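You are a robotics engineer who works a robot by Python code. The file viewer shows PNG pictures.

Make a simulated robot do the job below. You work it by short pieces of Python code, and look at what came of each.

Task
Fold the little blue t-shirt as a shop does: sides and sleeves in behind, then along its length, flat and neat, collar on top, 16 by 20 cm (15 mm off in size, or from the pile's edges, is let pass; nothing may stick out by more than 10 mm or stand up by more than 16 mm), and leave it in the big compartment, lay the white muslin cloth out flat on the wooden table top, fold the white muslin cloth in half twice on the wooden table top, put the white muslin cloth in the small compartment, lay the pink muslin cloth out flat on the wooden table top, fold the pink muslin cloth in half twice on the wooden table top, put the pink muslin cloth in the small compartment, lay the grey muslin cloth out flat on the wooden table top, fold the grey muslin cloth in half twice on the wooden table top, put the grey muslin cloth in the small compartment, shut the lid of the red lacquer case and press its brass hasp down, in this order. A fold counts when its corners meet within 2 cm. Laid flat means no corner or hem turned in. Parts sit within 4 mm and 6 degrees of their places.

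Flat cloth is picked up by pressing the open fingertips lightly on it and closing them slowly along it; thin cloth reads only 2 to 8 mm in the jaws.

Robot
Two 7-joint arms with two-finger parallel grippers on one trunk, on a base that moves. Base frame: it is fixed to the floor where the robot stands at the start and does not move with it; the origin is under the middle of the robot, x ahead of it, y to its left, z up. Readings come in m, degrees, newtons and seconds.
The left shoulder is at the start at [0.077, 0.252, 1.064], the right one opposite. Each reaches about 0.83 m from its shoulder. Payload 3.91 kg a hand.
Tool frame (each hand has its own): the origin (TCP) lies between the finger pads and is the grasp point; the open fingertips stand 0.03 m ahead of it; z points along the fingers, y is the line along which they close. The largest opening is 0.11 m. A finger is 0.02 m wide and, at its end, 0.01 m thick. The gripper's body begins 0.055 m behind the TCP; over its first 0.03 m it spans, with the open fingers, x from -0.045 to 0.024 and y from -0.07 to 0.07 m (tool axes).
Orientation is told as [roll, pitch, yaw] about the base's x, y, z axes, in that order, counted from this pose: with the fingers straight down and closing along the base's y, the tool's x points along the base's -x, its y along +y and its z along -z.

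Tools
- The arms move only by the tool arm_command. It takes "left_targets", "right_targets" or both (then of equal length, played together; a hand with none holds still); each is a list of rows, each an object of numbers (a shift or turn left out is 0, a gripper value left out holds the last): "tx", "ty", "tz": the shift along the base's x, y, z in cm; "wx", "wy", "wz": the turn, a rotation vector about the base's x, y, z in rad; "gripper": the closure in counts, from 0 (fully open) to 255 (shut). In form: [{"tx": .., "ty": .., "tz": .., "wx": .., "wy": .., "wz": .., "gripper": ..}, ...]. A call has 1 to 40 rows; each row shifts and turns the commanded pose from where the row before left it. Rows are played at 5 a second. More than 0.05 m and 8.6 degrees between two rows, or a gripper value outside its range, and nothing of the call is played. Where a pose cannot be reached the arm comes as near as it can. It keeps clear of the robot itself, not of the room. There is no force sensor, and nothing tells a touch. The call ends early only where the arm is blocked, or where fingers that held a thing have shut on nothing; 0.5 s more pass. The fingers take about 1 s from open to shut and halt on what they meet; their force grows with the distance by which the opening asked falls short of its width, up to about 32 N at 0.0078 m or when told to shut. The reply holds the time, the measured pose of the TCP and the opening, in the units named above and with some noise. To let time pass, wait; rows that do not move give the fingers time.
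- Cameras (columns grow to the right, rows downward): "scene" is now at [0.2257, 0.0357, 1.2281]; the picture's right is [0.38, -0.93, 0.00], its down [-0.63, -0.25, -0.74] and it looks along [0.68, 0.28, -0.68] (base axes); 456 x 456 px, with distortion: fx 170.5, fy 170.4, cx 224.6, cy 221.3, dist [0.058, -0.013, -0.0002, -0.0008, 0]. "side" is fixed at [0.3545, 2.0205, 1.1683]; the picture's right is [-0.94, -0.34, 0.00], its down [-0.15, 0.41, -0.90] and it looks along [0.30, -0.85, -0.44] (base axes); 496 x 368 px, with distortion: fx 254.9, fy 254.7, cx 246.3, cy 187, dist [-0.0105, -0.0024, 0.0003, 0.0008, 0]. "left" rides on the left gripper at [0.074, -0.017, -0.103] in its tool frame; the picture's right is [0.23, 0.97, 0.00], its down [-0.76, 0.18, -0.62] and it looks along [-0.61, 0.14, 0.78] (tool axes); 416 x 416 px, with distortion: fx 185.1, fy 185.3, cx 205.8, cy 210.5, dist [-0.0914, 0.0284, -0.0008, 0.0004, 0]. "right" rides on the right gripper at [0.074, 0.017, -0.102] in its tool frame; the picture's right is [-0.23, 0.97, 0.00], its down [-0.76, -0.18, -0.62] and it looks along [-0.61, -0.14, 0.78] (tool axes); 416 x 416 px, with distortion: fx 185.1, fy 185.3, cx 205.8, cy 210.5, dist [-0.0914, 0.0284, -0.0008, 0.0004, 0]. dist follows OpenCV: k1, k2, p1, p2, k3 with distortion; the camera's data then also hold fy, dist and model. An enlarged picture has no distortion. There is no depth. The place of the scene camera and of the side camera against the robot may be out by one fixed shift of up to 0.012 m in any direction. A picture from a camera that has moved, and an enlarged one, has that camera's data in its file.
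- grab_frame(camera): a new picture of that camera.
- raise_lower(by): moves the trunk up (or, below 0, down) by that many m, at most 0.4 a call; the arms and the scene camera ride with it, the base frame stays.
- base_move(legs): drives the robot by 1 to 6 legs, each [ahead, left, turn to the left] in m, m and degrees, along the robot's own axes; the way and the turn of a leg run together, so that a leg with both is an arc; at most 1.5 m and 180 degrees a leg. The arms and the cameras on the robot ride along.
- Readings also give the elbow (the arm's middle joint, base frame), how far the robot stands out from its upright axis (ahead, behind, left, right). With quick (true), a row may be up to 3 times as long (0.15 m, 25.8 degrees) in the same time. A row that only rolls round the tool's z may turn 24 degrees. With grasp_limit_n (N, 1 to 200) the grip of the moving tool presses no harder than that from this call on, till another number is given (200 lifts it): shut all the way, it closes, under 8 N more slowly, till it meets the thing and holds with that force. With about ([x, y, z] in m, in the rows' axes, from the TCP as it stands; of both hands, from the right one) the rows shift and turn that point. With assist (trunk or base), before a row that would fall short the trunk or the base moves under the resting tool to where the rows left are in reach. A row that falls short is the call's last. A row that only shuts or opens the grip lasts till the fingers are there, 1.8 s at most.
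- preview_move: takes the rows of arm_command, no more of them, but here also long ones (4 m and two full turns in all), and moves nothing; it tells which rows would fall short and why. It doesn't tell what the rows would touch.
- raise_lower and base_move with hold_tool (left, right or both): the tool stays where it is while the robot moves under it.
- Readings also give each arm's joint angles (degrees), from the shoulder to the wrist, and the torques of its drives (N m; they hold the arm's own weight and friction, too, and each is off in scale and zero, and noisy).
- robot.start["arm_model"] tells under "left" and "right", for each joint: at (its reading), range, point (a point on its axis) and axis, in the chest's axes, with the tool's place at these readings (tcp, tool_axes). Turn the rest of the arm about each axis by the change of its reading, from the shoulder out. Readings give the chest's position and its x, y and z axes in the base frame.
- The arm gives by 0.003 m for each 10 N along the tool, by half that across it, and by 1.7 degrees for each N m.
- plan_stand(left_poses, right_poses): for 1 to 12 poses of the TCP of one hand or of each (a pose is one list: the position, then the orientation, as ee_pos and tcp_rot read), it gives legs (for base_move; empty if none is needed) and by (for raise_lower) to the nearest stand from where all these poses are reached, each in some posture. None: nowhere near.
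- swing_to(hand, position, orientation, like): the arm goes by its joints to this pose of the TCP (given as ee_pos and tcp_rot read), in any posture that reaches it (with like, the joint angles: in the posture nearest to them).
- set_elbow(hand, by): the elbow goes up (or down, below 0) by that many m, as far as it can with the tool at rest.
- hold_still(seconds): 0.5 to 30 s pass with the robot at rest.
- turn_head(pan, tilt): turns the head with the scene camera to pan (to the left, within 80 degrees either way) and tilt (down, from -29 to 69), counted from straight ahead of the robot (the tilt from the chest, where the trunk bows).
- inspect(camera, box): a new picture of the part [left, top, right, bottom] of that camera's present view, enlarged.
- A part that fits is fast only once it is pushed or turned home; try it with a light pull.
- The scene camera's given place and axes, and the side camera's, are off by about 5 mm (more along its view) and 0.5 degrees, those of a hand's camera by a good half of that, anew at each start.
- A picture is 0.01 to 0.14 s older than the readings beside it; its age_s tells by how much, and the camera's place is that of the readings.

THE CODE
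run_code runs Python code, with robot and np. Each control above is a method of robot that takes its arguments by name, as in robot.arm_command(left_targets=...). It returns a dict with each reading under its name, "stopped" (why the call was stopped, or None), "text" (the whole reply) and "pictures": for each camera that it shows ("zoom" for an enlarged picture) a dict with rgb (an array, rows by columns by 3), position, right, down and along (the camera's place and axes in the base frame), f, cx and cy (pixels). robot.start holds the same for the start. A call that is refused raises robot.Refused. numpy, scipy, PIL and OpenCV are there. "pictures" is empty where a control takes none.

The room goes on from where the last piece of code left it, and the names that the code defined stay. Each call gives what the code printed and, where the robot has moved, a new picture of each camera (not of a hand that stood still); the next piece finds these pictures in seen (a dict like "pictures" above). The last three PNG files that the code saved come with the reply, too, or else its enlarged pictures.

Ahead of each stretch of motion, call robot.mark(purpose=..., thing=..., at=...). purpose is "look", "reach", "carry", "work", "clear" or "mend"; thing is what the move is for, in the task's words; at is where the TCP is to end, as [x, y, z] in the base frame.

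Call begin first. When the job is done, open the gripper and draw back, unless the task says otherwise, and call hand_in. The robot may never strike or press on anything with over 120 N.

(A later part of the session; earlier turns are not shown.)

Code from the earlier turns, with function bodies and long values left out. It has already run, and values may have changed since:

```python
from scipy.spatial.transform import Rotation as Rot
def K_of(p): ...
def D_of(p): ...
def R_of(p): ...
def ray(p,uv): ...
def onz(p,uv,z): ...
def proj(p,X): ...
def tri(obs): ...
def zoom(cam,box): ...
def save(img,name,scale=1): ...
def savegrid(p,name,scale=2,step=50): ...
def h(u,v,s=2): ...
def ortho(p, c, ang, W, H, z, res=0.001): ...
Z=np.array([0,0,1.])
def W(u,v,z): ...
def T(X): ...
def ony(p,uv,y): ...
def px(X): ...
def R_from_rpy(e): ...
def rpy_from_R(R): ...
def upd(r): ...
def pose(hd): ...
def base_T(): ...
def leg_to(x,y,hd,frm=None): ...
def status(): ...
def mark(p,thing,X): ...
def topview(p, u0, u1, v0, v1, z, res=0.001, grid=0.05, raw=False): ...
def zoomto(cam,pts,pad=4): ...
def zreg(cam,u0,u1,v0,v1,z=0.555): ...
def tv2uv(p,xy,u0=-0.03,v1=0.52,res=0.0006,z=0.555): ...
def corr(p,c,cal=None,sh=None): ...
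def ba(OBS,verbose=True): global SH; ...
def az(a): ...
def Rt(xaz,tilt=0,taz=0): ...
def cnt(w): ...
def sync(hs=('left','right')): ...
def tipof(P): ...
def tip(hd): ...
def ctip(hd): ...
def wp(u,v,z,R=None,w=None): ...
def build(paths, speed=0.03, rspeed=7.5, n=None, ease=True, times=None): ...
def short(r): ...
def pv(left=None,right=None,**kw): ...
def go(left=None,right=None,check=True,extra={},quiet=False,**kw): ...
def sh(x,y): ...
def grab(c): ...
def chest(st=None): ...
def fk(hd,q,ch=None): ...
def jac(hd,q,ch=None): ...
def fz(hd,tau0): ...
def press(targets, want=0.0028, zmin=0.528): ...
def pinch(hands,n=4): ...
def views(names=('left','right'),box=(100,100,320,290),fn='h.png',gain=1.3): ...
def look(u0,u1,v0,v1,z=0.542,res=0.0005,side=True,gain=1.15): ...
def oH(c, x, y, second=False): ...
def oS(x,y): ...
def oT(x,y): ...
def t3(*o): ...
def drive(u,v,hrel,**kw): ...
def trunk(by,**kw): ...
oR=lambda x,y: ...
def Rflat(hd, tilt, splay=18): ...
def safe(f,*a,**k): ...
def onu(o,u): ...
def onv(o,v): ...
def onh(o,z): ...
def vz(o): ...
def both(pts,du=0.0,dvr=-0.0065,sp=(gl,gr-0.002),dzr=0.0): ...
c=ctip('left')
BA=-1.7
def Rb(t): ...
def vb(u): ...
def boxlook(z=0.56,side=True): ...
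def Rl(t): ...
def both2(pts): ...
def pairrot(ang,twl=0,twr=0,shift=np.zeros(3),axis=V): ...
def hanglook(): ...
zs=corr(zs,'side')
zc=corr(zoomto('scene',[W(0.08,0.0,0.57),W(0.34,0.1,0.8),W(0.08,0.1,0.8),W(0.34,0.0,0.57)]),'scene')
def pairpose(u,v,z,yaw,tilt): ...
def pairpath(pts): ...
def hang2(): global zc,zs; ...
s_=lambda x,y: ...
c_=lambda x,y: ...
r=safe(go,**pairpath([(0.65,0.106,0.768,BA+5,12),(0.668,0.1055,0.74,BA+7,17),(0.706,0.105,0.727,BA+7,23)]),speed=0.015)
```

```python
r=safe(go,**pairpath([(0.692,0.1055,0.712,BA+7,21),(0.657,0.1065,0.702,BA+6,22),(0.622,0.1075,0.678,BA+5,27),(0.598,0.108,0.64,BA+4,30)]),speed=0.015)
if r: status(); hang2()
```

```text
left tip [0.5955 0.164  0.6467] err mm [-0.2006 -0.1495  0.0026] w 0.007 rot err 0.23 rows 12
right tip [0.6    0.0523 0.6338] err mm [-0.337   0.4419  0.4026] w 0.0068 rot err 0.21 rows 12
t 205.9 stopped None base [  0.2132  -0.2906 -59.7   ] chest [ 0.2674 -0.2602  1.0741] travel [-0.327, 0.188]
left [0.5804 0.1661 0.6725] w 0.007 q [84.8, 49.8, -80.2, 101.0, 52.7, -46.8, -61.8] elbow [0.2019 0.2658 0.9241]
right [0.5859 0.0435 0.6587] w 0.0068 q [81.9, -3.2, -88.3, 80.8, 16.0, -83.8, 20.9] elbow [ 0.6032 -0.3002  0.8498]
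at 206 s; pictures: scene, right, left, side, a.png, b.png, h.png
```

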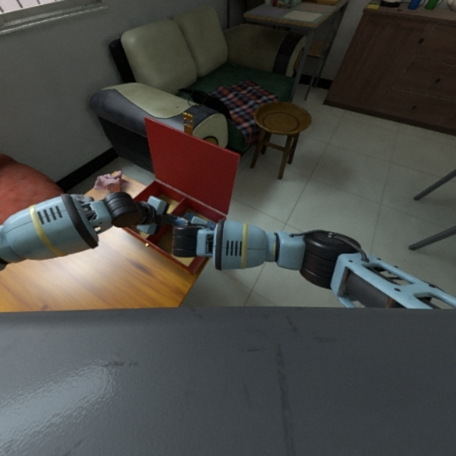

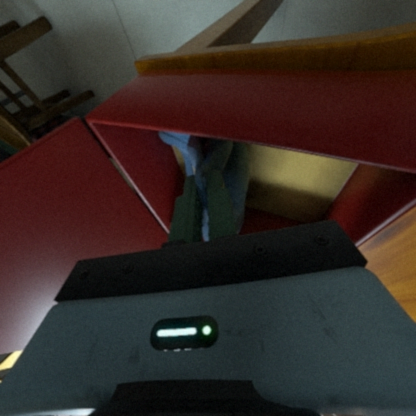

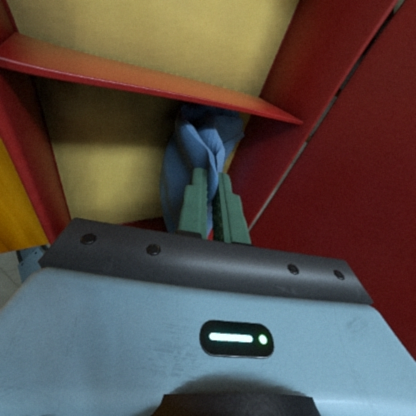

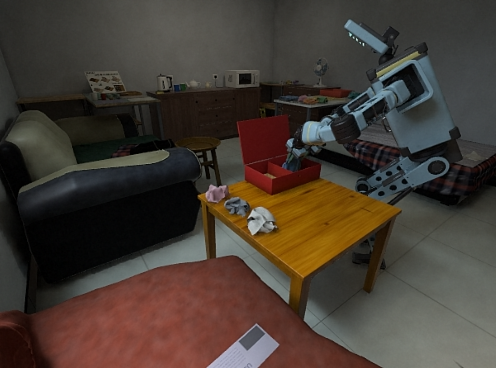

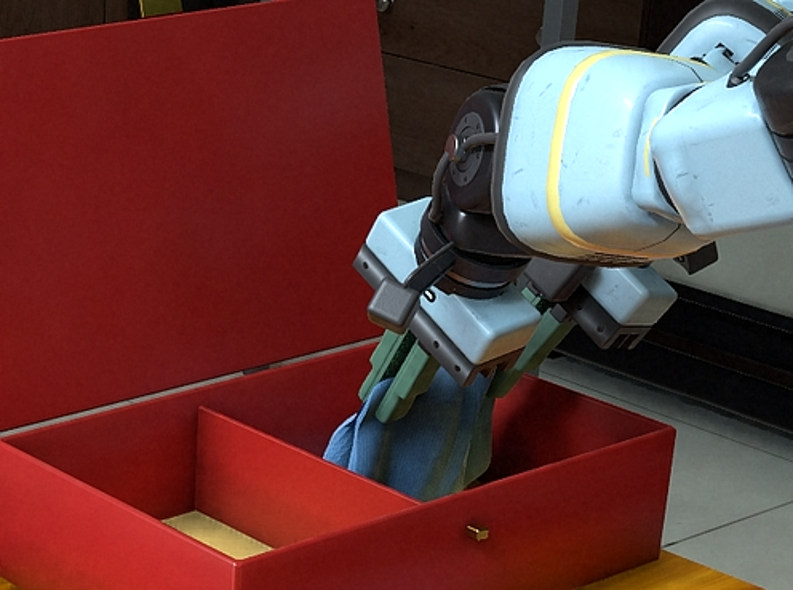

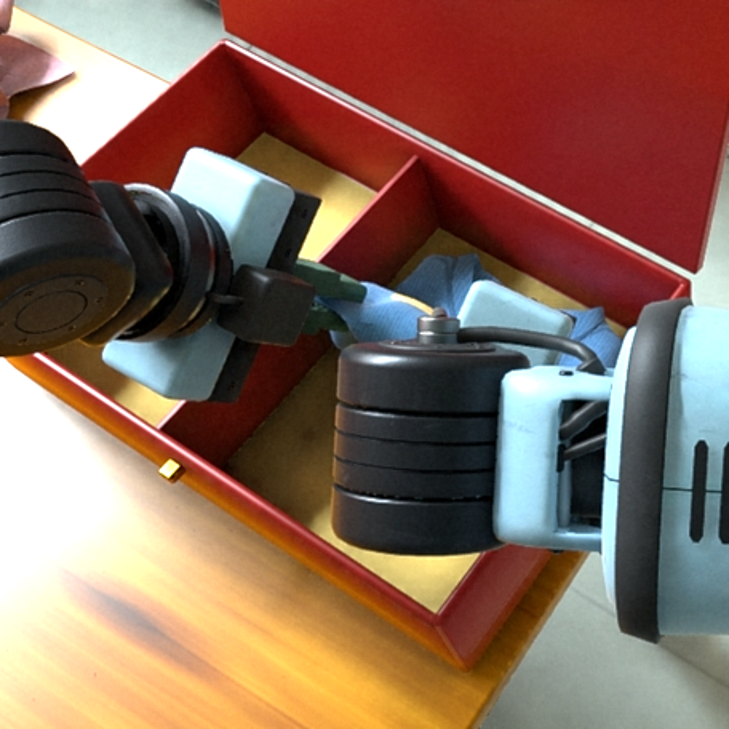

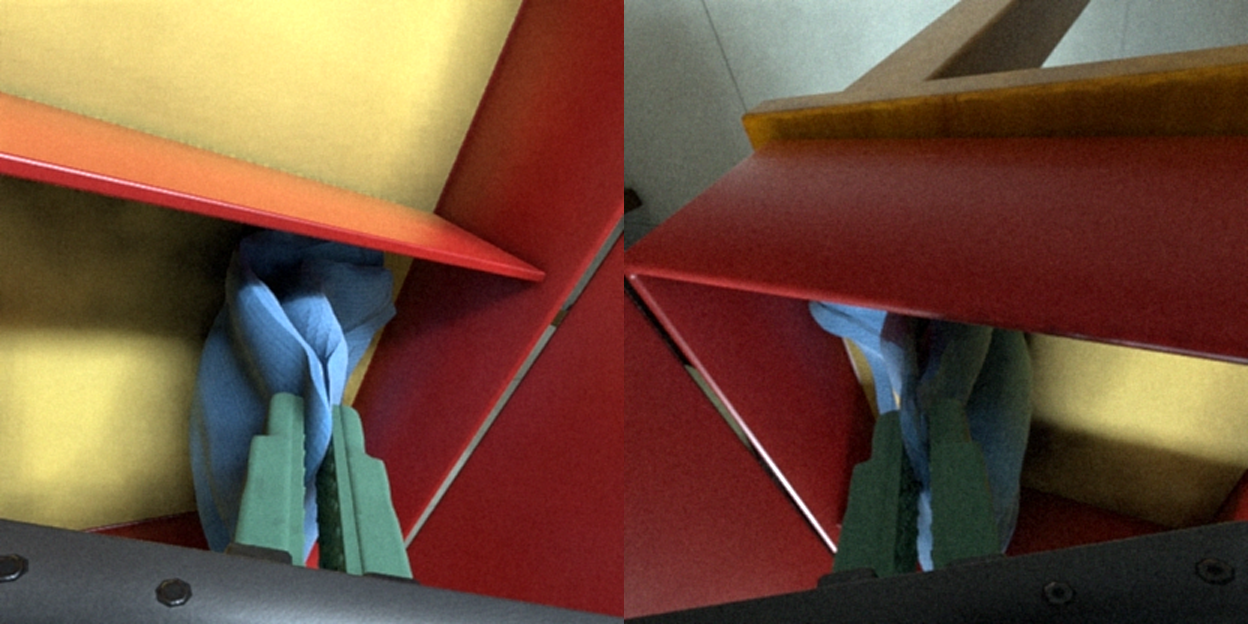

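```python
def Rh(hd,tilt,splay,yaw):
    R=Rflat(hd,tilt,splay); return Rot.from_rotvec(Z*np.radians(yaw-90)).as_matrix()@R
r=safe(go,left=[wp(0.562,0.165,0.612,Rh('left',22,7,3)),wp(0.535,0.1655,0.587,Rh('left',12,8,4)),wp(0.523,0.166,0.574,Rh('left',7,9,4))],
          right=[wp(0.571,0.053,0.603,Rh('right',22,14,3)),wp(0.549,0.054,0.582,Rh('right',12,13,4)),wp(0.538,0.0545,0.572,Rh('right',7,12,4))],speed=0.014)
if r: status(); hang2(); boxlook(side=False)
```

```text
left tip [0.5233 0.1656 0.5741] err mm [ 0.3113 -0.3823  0.0935] w 0.007 rot err 0.25 rows 9
right tip [0.5379 0.0543 0.5728] err mm [-0.0663 -0.1576  0.8043] w 0.0068 rot err 0.25 rows 9
t 208.1 stopped None base [  0.2133  -0.2905 -59.7   ] chest [ 0.2675 -0.2601  1.0752] travel [-0.327, 0.188]
left [0.5193 0.17   0.6035] w 0.007 q [85.4, 46.4, -85.8, 90.4, 70.0, -58.4, -71.6] elbow [0.2182 0.2586 0.9159]
right [0.5347 0.0478 0.6019] w 0.0068 q [75.6, -6.9, -81.0, 69.3, 32.6, -75.2, 11.3] elbow [ 0.572 -0.294  0.831]
at 208 s; pictures: scene, right, left, side, a.png, h.png, b.png
```

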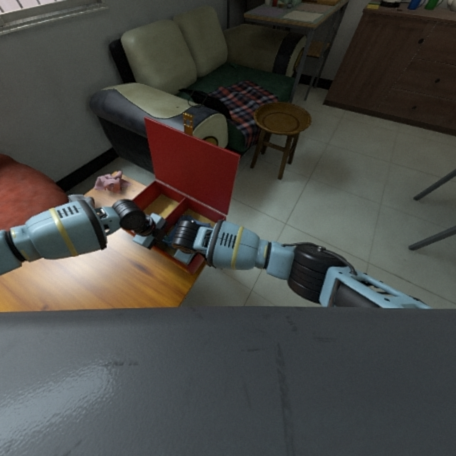

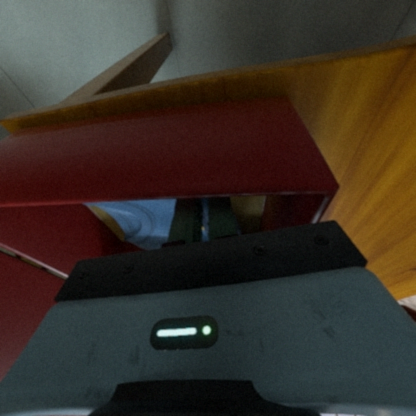

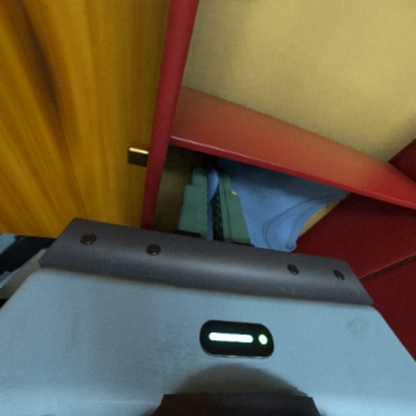

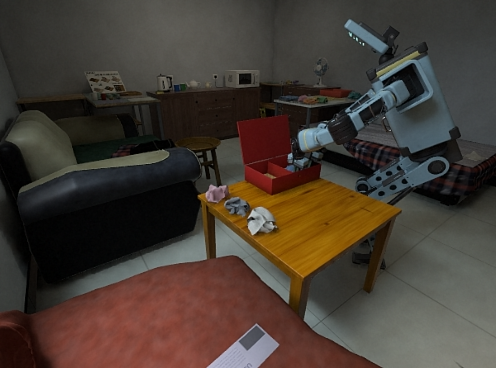

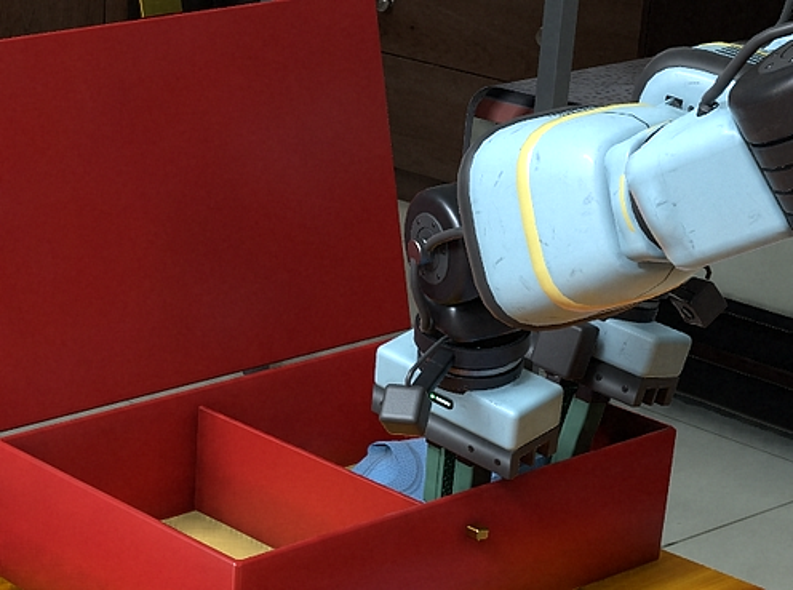

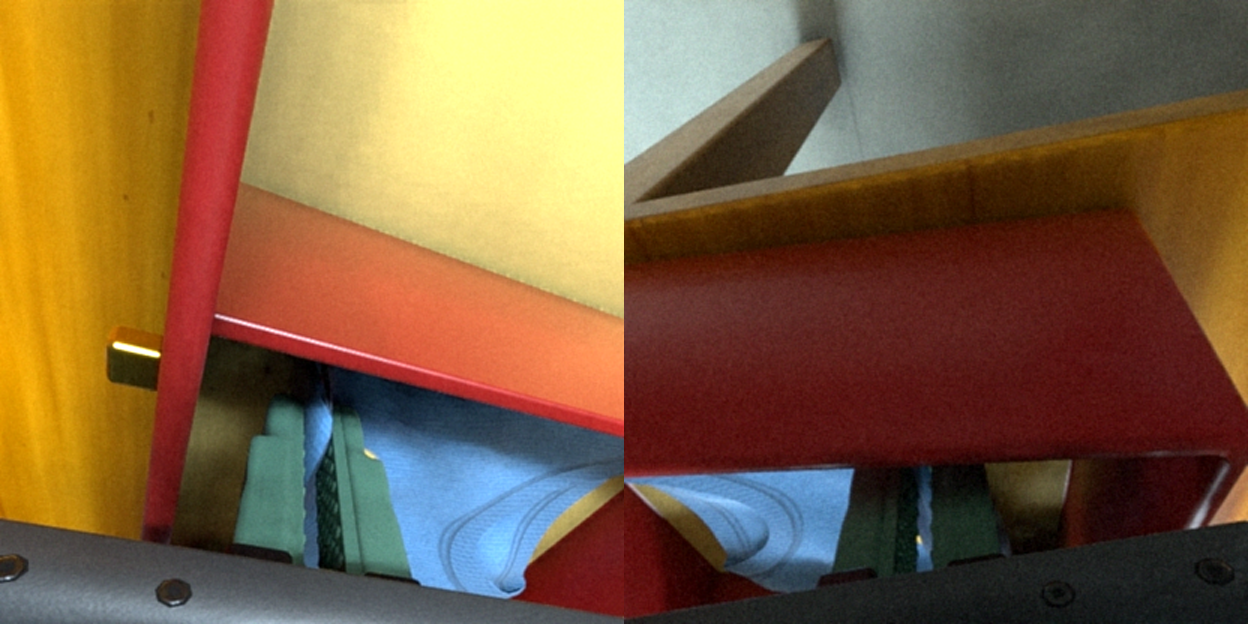

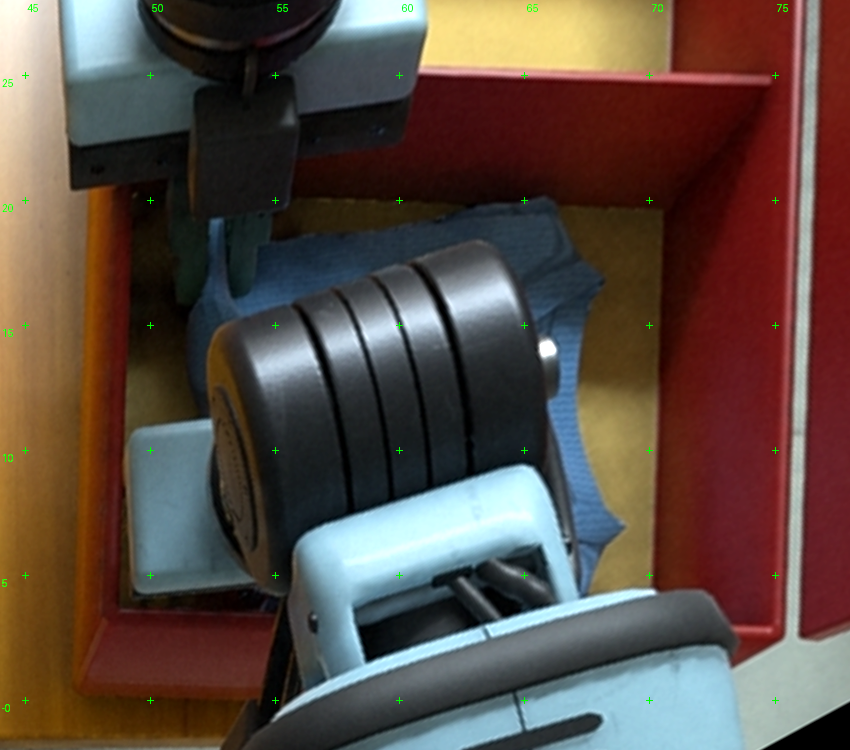

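```python
zc=corr(zoomto('scene',[W(0.6,0.12,0.55),W(0.71,0.21,0.55),W(0.6,0.21,0.55),W(0.71,0.12,0.55)]),'scene'); save(np.clip((zc['rgb']/255.)**0.7*330,0,255),'b.png',1.6)
zs=corr(zoomto('side',[W(0.62,0.02,0.55),W(0.71,0.1,0.55),W(0.62,0.1,0.6),W(0.71,0.02,0.58)]),'side'); save(np.clip(zs['rgb']*1.6,0,255),'a.png',1.6)
zl=corr(zoom('left',[220,150,360,260]),'left'); zr=corr(zoom('right',[70,180,190,260]),'right')
save(np.hstack([np.clip((z['rgb']/255.)**0.7*330,0,255) for z in(zl,zr)]),'h.png',1.5)
```

```text
at 208 s; pictures: b.png, a.png, h.png
```

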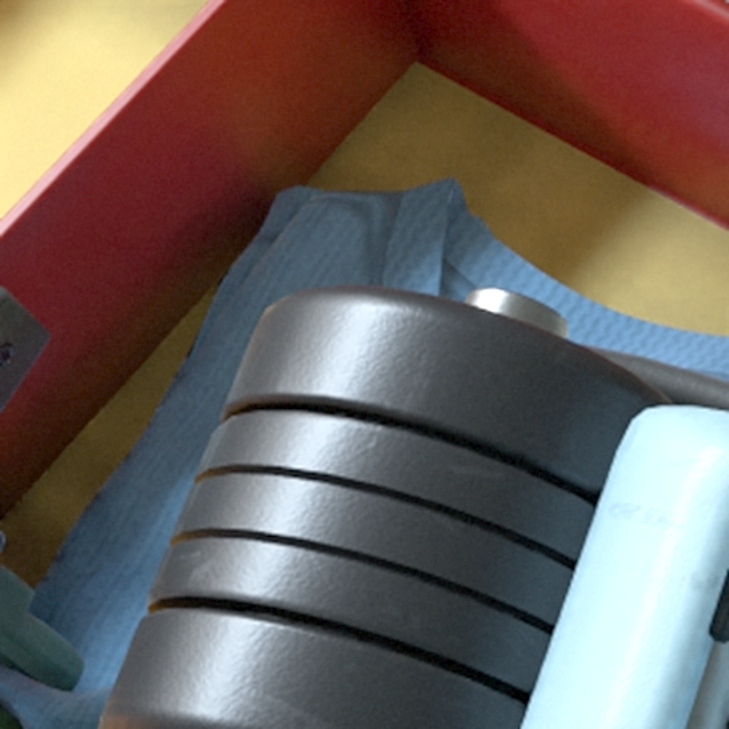

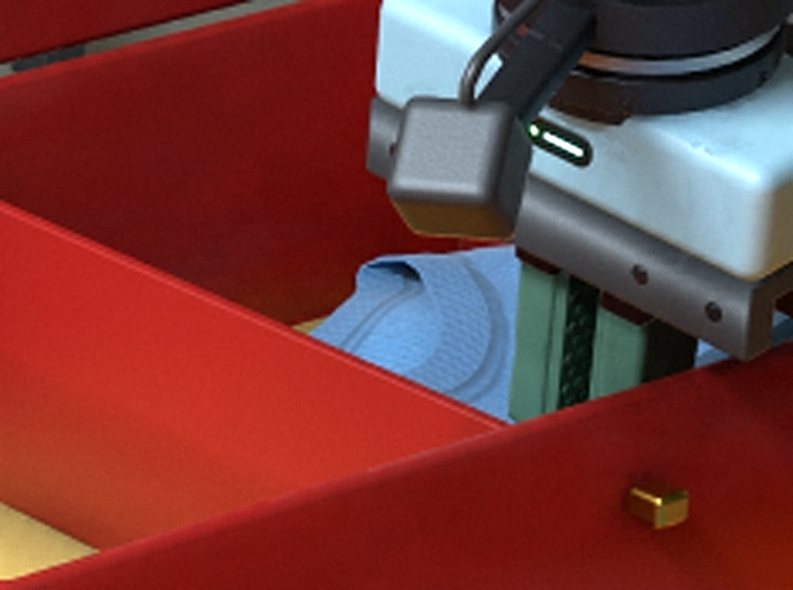

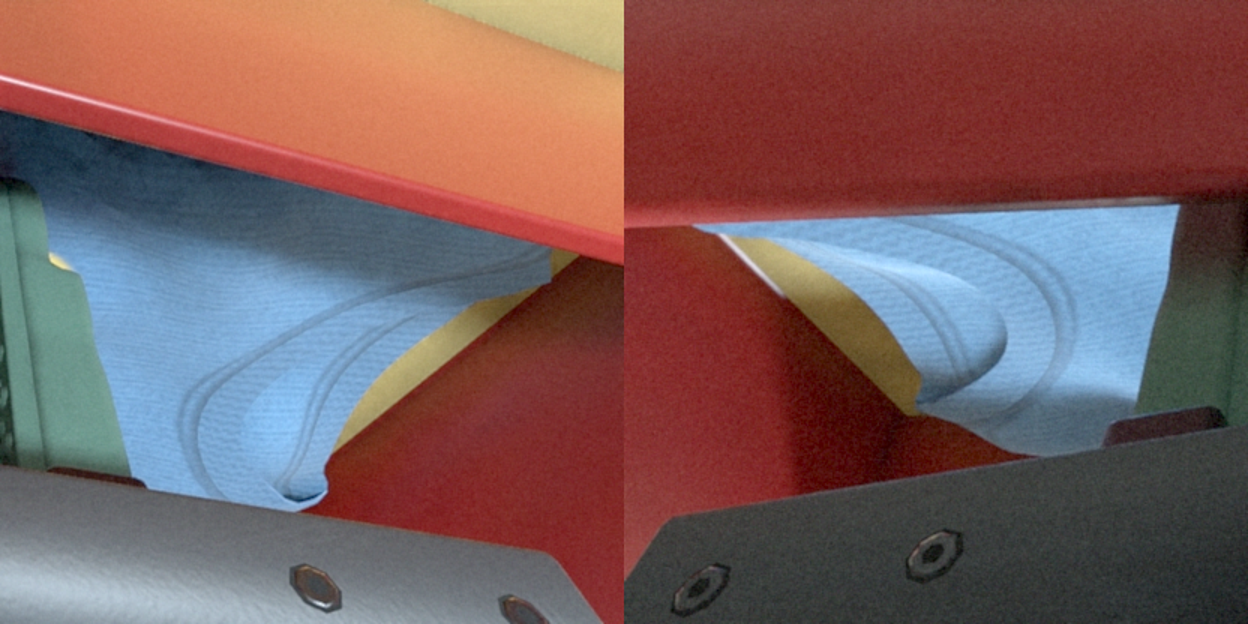

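```python
l_=lambda x,y:(zl,h(x,y,1.5)); r_=lambda x,y:(zr,h(x-624,y,1.5))
print('near neck pt',t3(s_(360,268),l_(326,490),oT(625,525)))
print('far neck pt',t3(c_(453,179),l_(550,283),r_(917,410)))
print('front neck low',t3(l_(243,425),r_(1005,340)),t3(l_(183,425),r_(1073,310)))
print('back neck mid',t3(l_(385,375),r_(870,325)))
print('corner hem',onh(c_(283,190),0.548),'shoulder',onh(c_(308,203),0.56))
```

```text
near neck pt (array([0.6895, 0.0695, 0.5636]), array([0.5, 1.2, 1.3]))
far neck pt (array([0.6809, 0.1699, 0.5615]), array([2.7, 1.8, 2. ]))
front neck low (array([0.6212, 0.115 , 0.5753]), array([0.1, 0.1])) (array([0.6045, 0.1097, 0.5724]), array([1.9, 1.9]))
back neck mid (array([0.6689, 0.1272, 0.5606]), array([0.5, 0.5]))
corner hem [0.6639 0.2078 0.548 ] shoulder [0.6589 0.1933 0.56  ]
at 208 s; pictures: none, as the robot has not moved
```

```python
r=safe(go,left=[wp(0.512,0.167,0.572,Rh('left',1,8,0))],right=[wp(0.517,0.0555,0.571,Rh('right',2,11,0))],speed=0.008)
if r: status(); views(box=(70,130,360,270),gain=1.8); boxlook(side=True)
```

```text
left tip [0.5117 0.1666 0.5715] err mm [-0.3107 -0.3522 -0.5179] w 0.007 rot err 0.26 rows 5
right tip [0.5168 0.0549 0.5713] err mm [-0.219 -0.567  0.265] w 0.0068 rot err 0.31 rows 5
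t 209.5 stopped None base [  0.2132  -0.2906 -59.7   ] chest [ 0.2675 -0.26    1.0751] travel [-0.327, 0.188]
left [0.5112 0.1707 0.6012] w 0.007 q [87.1, 44.1, -87.2, 87.6, 72.6, -64.9, -75.8] elbow [0.2334 0.2555 0.9171]
right [0.5156 0.0493 0.6007] w 0.0068 q [74.1, -8.8, -78.8, 67.6, 34.7, -76.7, 13.9] elbow [ 0.56   -0.2886  0.8271]
at 210 s; pictures: scene, right, left, side, h.png, b.png, a.png
```

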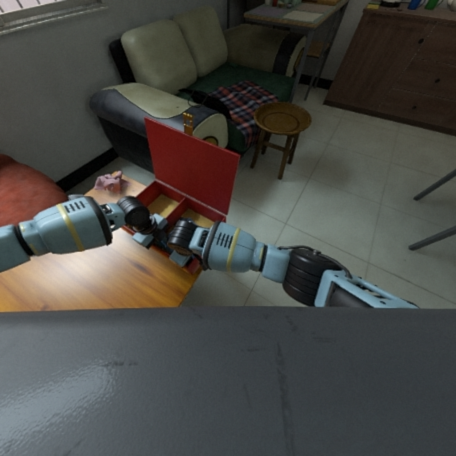

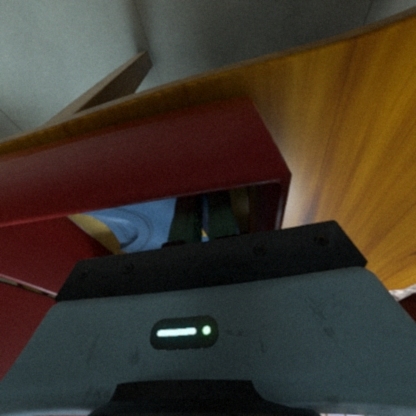

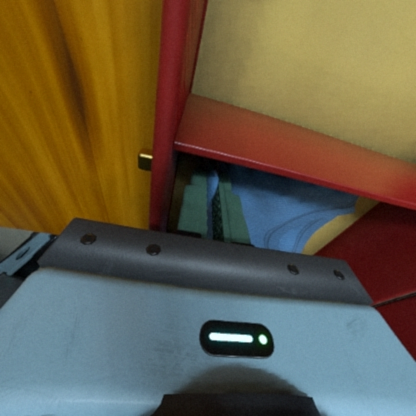

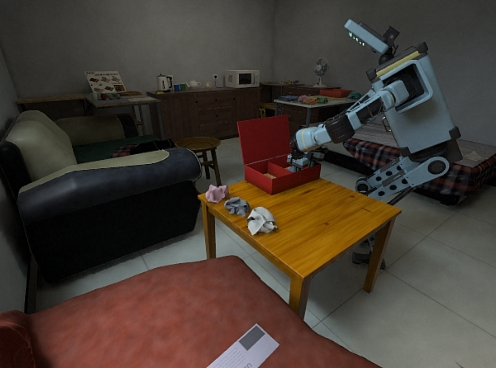

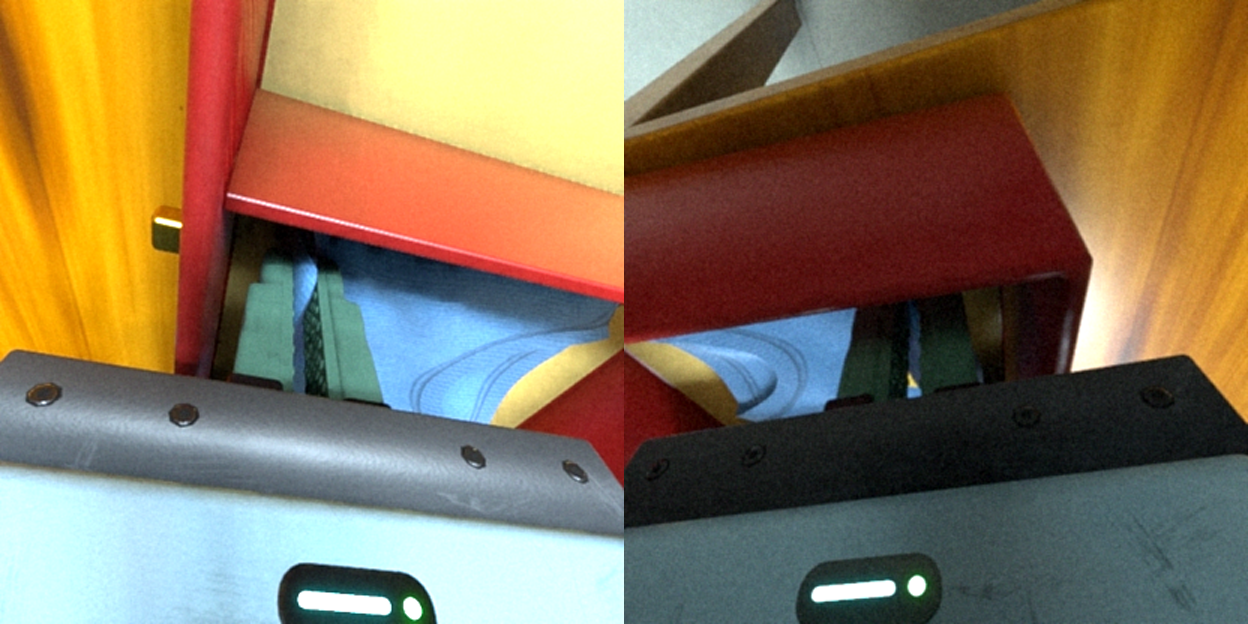

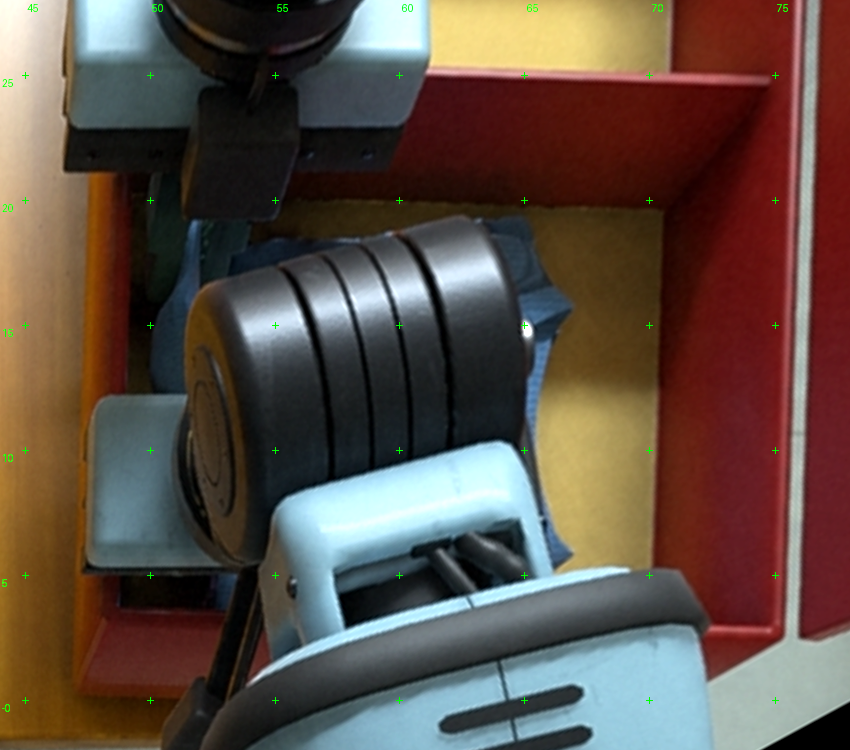

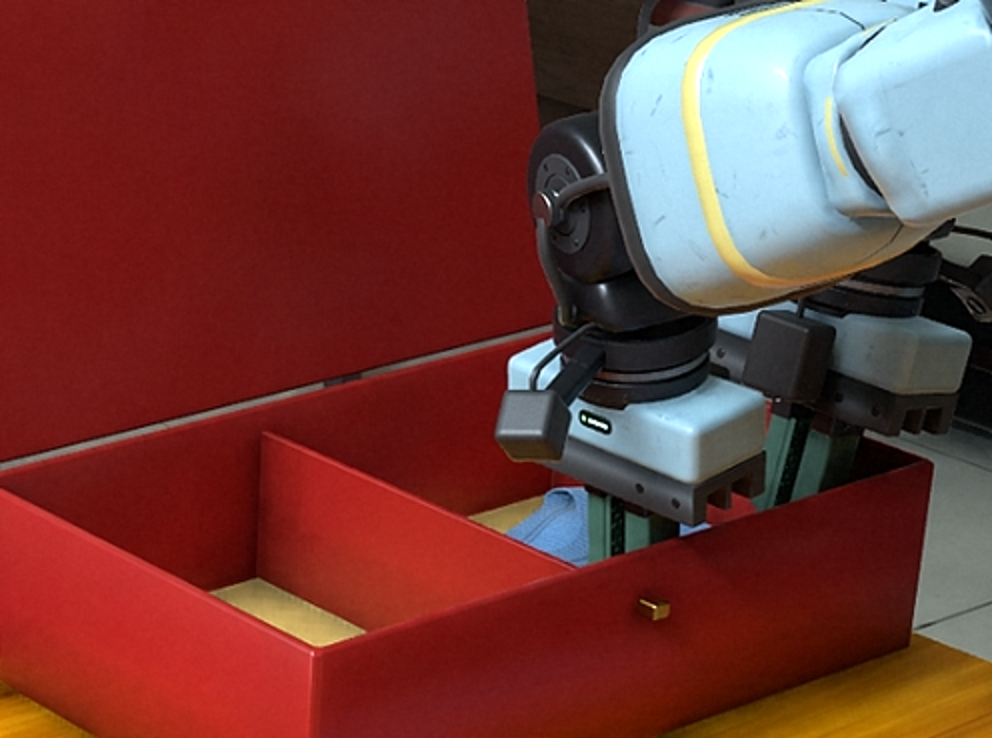

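```python
mark('clear','little blue t-shirt',W(0.52,0.02,0.72))
r=safe(go,left=[wp(0.518,0.167,0.576,None,0.024)],right=[wp(0.522,0.0555,0.575,None,0.024)],n=2,ease=False)
r=safe(go,left=[wp(0.519,0.169,0.615),wp(0.52,0.20,0.68,Rh('left',0,8,0)),wp(0.50,0.27,0.72,Rh('left',0,5,0),0.05)],right=[wp(0.522,0.054,0.615),wp(0.525,0.04,0.68,Rh('right',0,8,0)),wp(0.56,-0.03,0.71,Rh('right',0,0,0),0.08)],speed=0.03)
if r: status(); views(box=(40,20,380,270),gain=1.6); boxlook(side=True)
```

```text
left tip [0.5177 0.1668 0.5758] err mm [-0.2601 -0.1516 -0.2179] w 0.0242 rot err 0.26 rows 2
right tip [0.5219 0.0553 0.5752] err mm [-0.134  -0.2396  0.163 ] w 0.0239 rot err 0.22 rows 2
left tip [0.4992 0.2699 0.7204] err mm [-0.8075 -0.0995  0.4235] w 0.0502 rot err 0.22 rows 9
right tip [ 0.5605 -0.0302  0.7103] err mm [ 0.4973 -0.1808  0.3002] w 0.0801 rot err 0.24 rows 9
t 212.8 stopped None base [  0.2132  -0.2906 -59.7   ] chest [ 0.2675 -0.2601  1.0744] travel [-0.327, 0.188]
left [0.4992 0.2726 0.7503] w 0.0502 q [100.6, 55.9, -80.8, 91.8, 83.0, -81.2, -85.3] elbow [0.1955 0.289  0.9911]
right [ 0.5604 -0.0301  0.7403] w 0.0801 q [87.4, 3.7, -74.5, 93.4, 55.1, -102.7, 21.3] elbow [ 0.6468 -0.3217  0.88  ]
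at 213 s; pictures: scene, right, left, side, h.png, b.png, a.png
```

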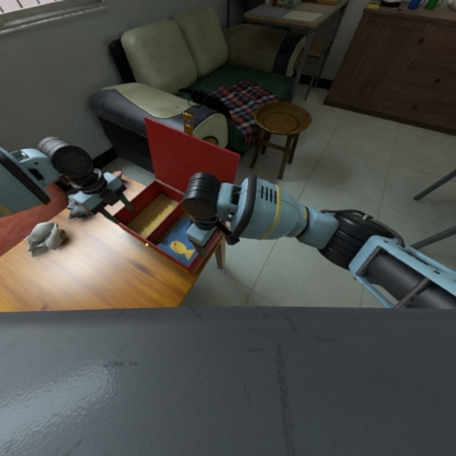

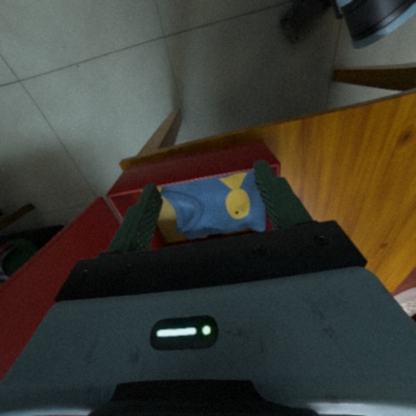

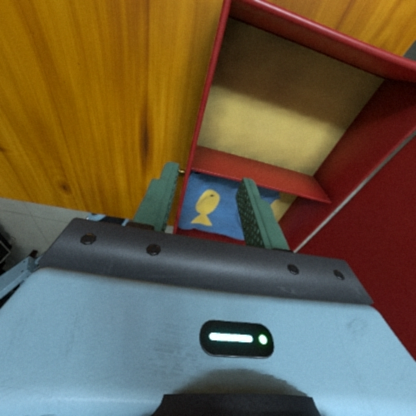

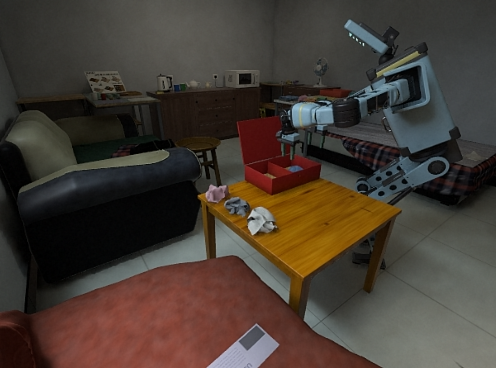

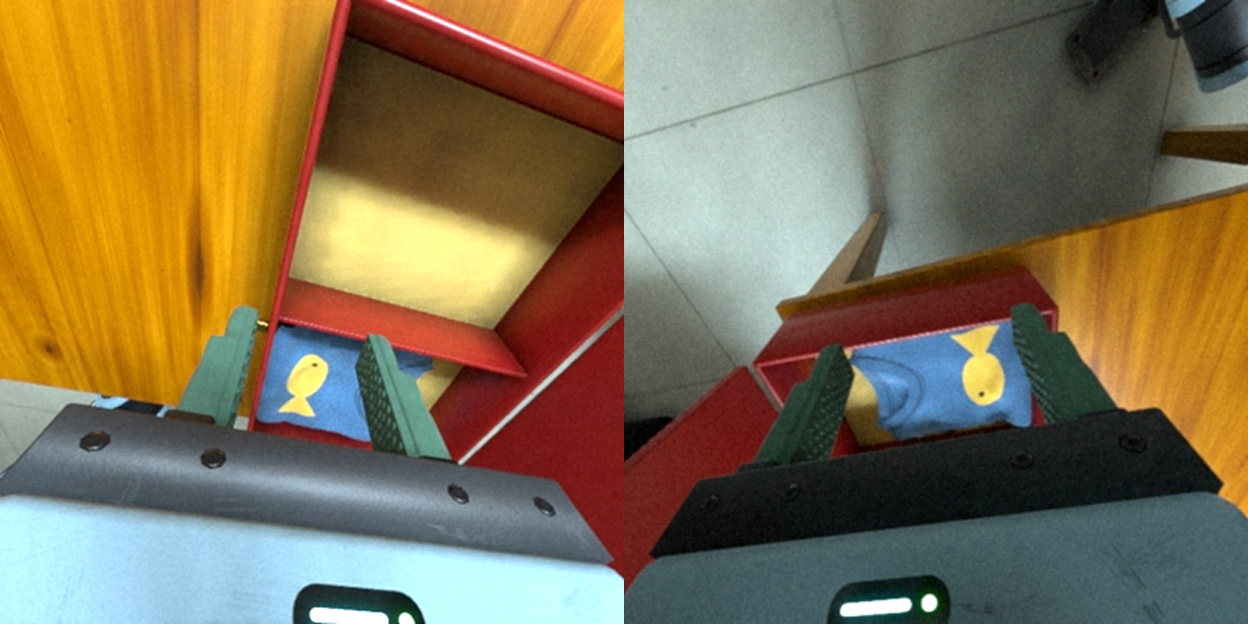

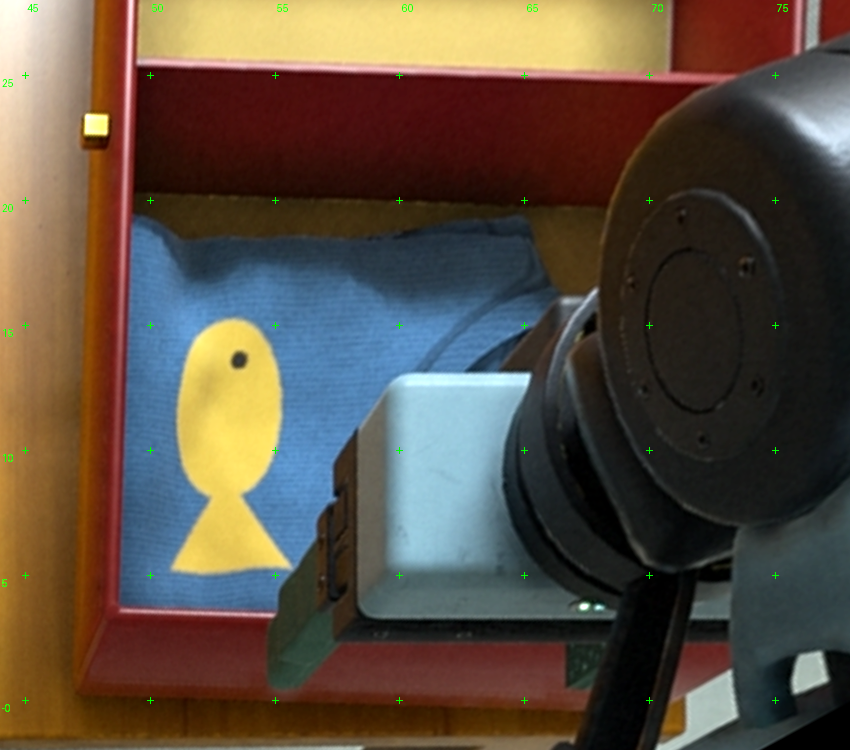

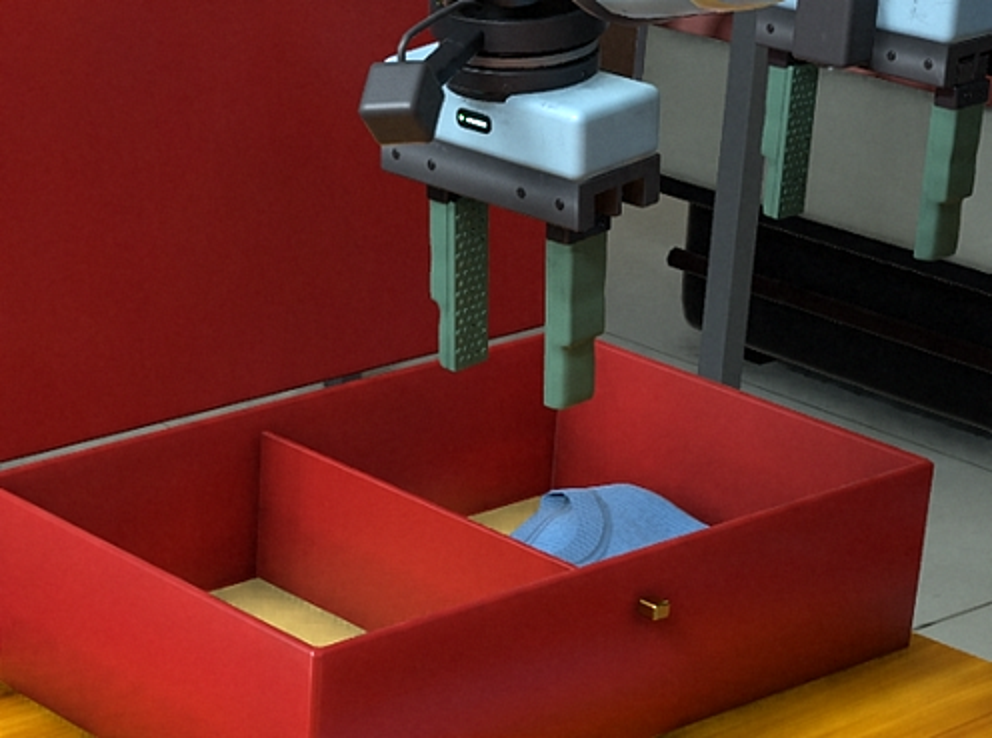

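```python
zl=corr(zoom('left',[172,150,300,260]),'left'); zr=corr(zoom('right',[150,150,280,260]),'right')
save(np.hstack([np.clip((z['rgb']/255.)**0.8*340,0,255) for z in(zl,zr)]),'h.png',1.5)
save(np.hstack([np.clip(topview(z,0.46,0.73,0.0,0.24,0.565,0.0005)*1.7,0,255) for z in(zl,zr)]),'b.png')
```

```text
at 213 s; pictures: h.png, b.png
```

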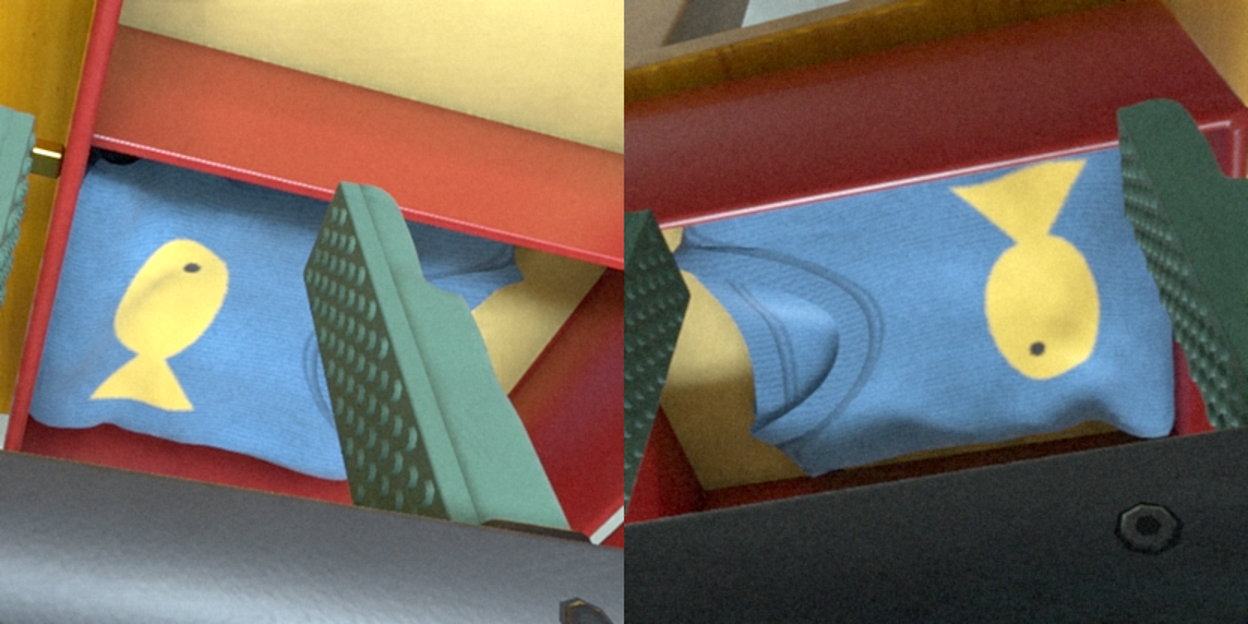

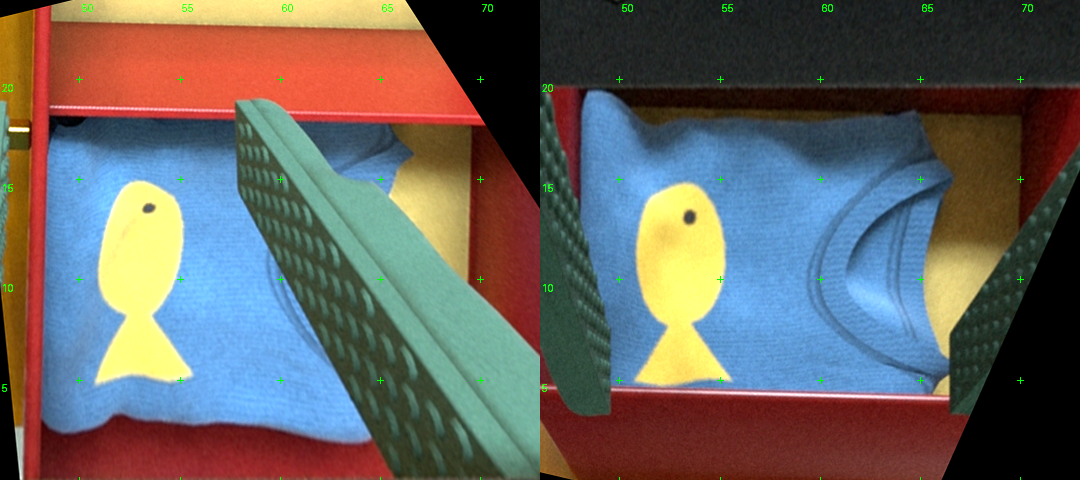

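```python
mark('work','little blue t-shirt',W(0.588,0.105,0.583))
RB=Rt(270+BA)
r=safe(go,right=[wp(0.565,0.06,0.69,RB,0.05),wp(0.567,0.104,0.65,RB,0.045),wp(0.567,0.105,0.59)],left=[wp(0.47,0.30,0.72),wp(0.44,0.33,0.72),wp(0.43,0.34,0.72)],speed=0.03)
press({'right':(0.567,0.105,0.553)},want=0.0018,zmin=0.543)
c=ctip('right'); go(right=[wp(c[0]+0.022,c[1],c[2])],speed=0.01)
mark('clear','little blue t-shirt',W(0.6,0.0,0.72))
r=safe(go,right=[wp(c[0]+0.022,c[1],0.60),wp(c[0]+0.022,c[1],0.67),wp(0.60,0.105,0.69)],speed=0.03)
zr=corr(zoom('right',[60,40,340,260]),'right'); save(np.clip((zr['rgb']/255.)**0.8*340,0,255),'h.png',2)
save(np.clip(topview(zr,0.46,0.73,0.0,0.24,0.565,0.0004)*1.7,0,255),'b.png')
```

```text
NOT DONE: preview: right hand would fall short: row 6, 7, 8, 9 (row 6: the arm would meet the robot's body; short by 0.023 m and 0.0 degrees; the last pose is in reach with the trunk moved by -0.15 m; with assist the robot looks for a place from which the rows are in reach)
Traceback (most recent call last):
  File "code73", line 4, in <module>
    press({'right':(0.567,0.105,0.553)},want=0.0018,zmin=0.543)
    ~~~~~^^^^^^^^^^^^^^^^^^^^^^^^^^^^^^^^^^^^^^^^^^^^^^^^^^^^^^
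  File "code24", line 4, in press
    go(**{hd:[wp(t[0],t[1],t[2]+0.012),wp(t[0],t[1],t[2]-want)] for hd,t in targets.items()},speed=0.016)
    ~~^^^^^^^^^^^^^^^^^^^^^^^^^^^^^^^^^^^^^^^^^^^^^^^^^^^^^^^^^^^^^^^^^^^^^^^^^^^^^^^^^^^^^^^^^^^^^^^^^^^
  File "code14", line 65, in go
    if short(r): raise RuntimeError('preview: '+r['text'])
                 ^^^^^^^^^^^^^^^^^^^^^^^^^^^^^^^^^^^^^^^^^
RuntimeError: preview: right hand would fall short: row 9, 10, 11, 12, 13, 14, 15 (row 9: the arm would meet the robot's body; short by 0.011 m and 0.0 degrees; the last pose is in reach with the trunk moved by -0.2 m; with assist the robot looks for a place from which the rows are in reach)
at 213 s; pictures: scene, side
```

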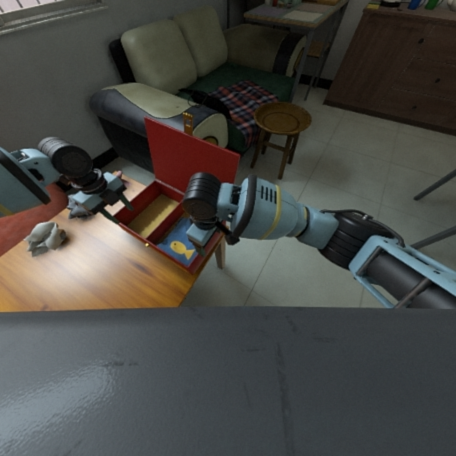

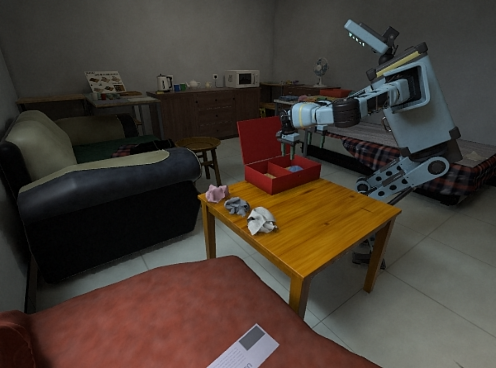

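```python
mark('work','little blue t-shirt',W(0.588,0.105,0.583))
RB=Rt(90+BA)
go(left=[wp(0.55,0.17,0.71,RB,0.045),wp(0.567,0.108,0.65,RB,0.045),wp(0.567,0.105,0.59)],right=[wp(0.59,-0.15,0.72,Rt(250)),wp(0.62,-0.27,0.72,Rt(235),0.06),wp(0.635,-0.32,0.72,Rt(230))],speed=0.035)
press({'left':(0.567,0.105,0.555)},want=0.0018,zmin=0.544)
c=ctip('left'); go(left=[wp(c[0]+0.022,c[1],c[2])],speed=0.01)
mark('clear','little blue t-shirt',W(0.58,0.15,0.72))
go(left=[wp(c[0]+0.022,c[1],0.60),wp(c[0]+0.02,c[1]+0.005,0.66),wp(0.575,0.14,0.69,None,0.08)],speed=0.03)
zl=corr(zoom('left',[80,40,360,260]),'left'); save(np.clip((zl['rgb']/255.)**0.8*320,0,255),'h.png',2); boxlook()
```

```text
left tip [0.5671 0.1041 0.5895] err mm [ 0.1251 -0.8855 -0.4996] w 0.0442 rot err 0.3 rows 11
right tip [ 0.6342 -0.3206  0.72  ] err mm [-0.7661 -0.5679  0.0002] w 0.059 rot err 0.22 rows 11
left tip [0.5669 0.1044 0.5547] err mm [-0.1216 -0.552   1.5008] w 0.0442 rot err 0.42 rows 4
left tip [0.5878 0.1043 0.5542] err mm [-1.2358 -0.6749  1.    ] w 0.0442 rot err 0.14 rows 4
left tip [0.5742 0.1393 0.6902] err mm [-0.8119 -0.7462  0.2002] w 0.0801 rot err 0.22 rows 7
at 220 s; pictures: scene, right, left, side, h.png, b.png, a.png
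```

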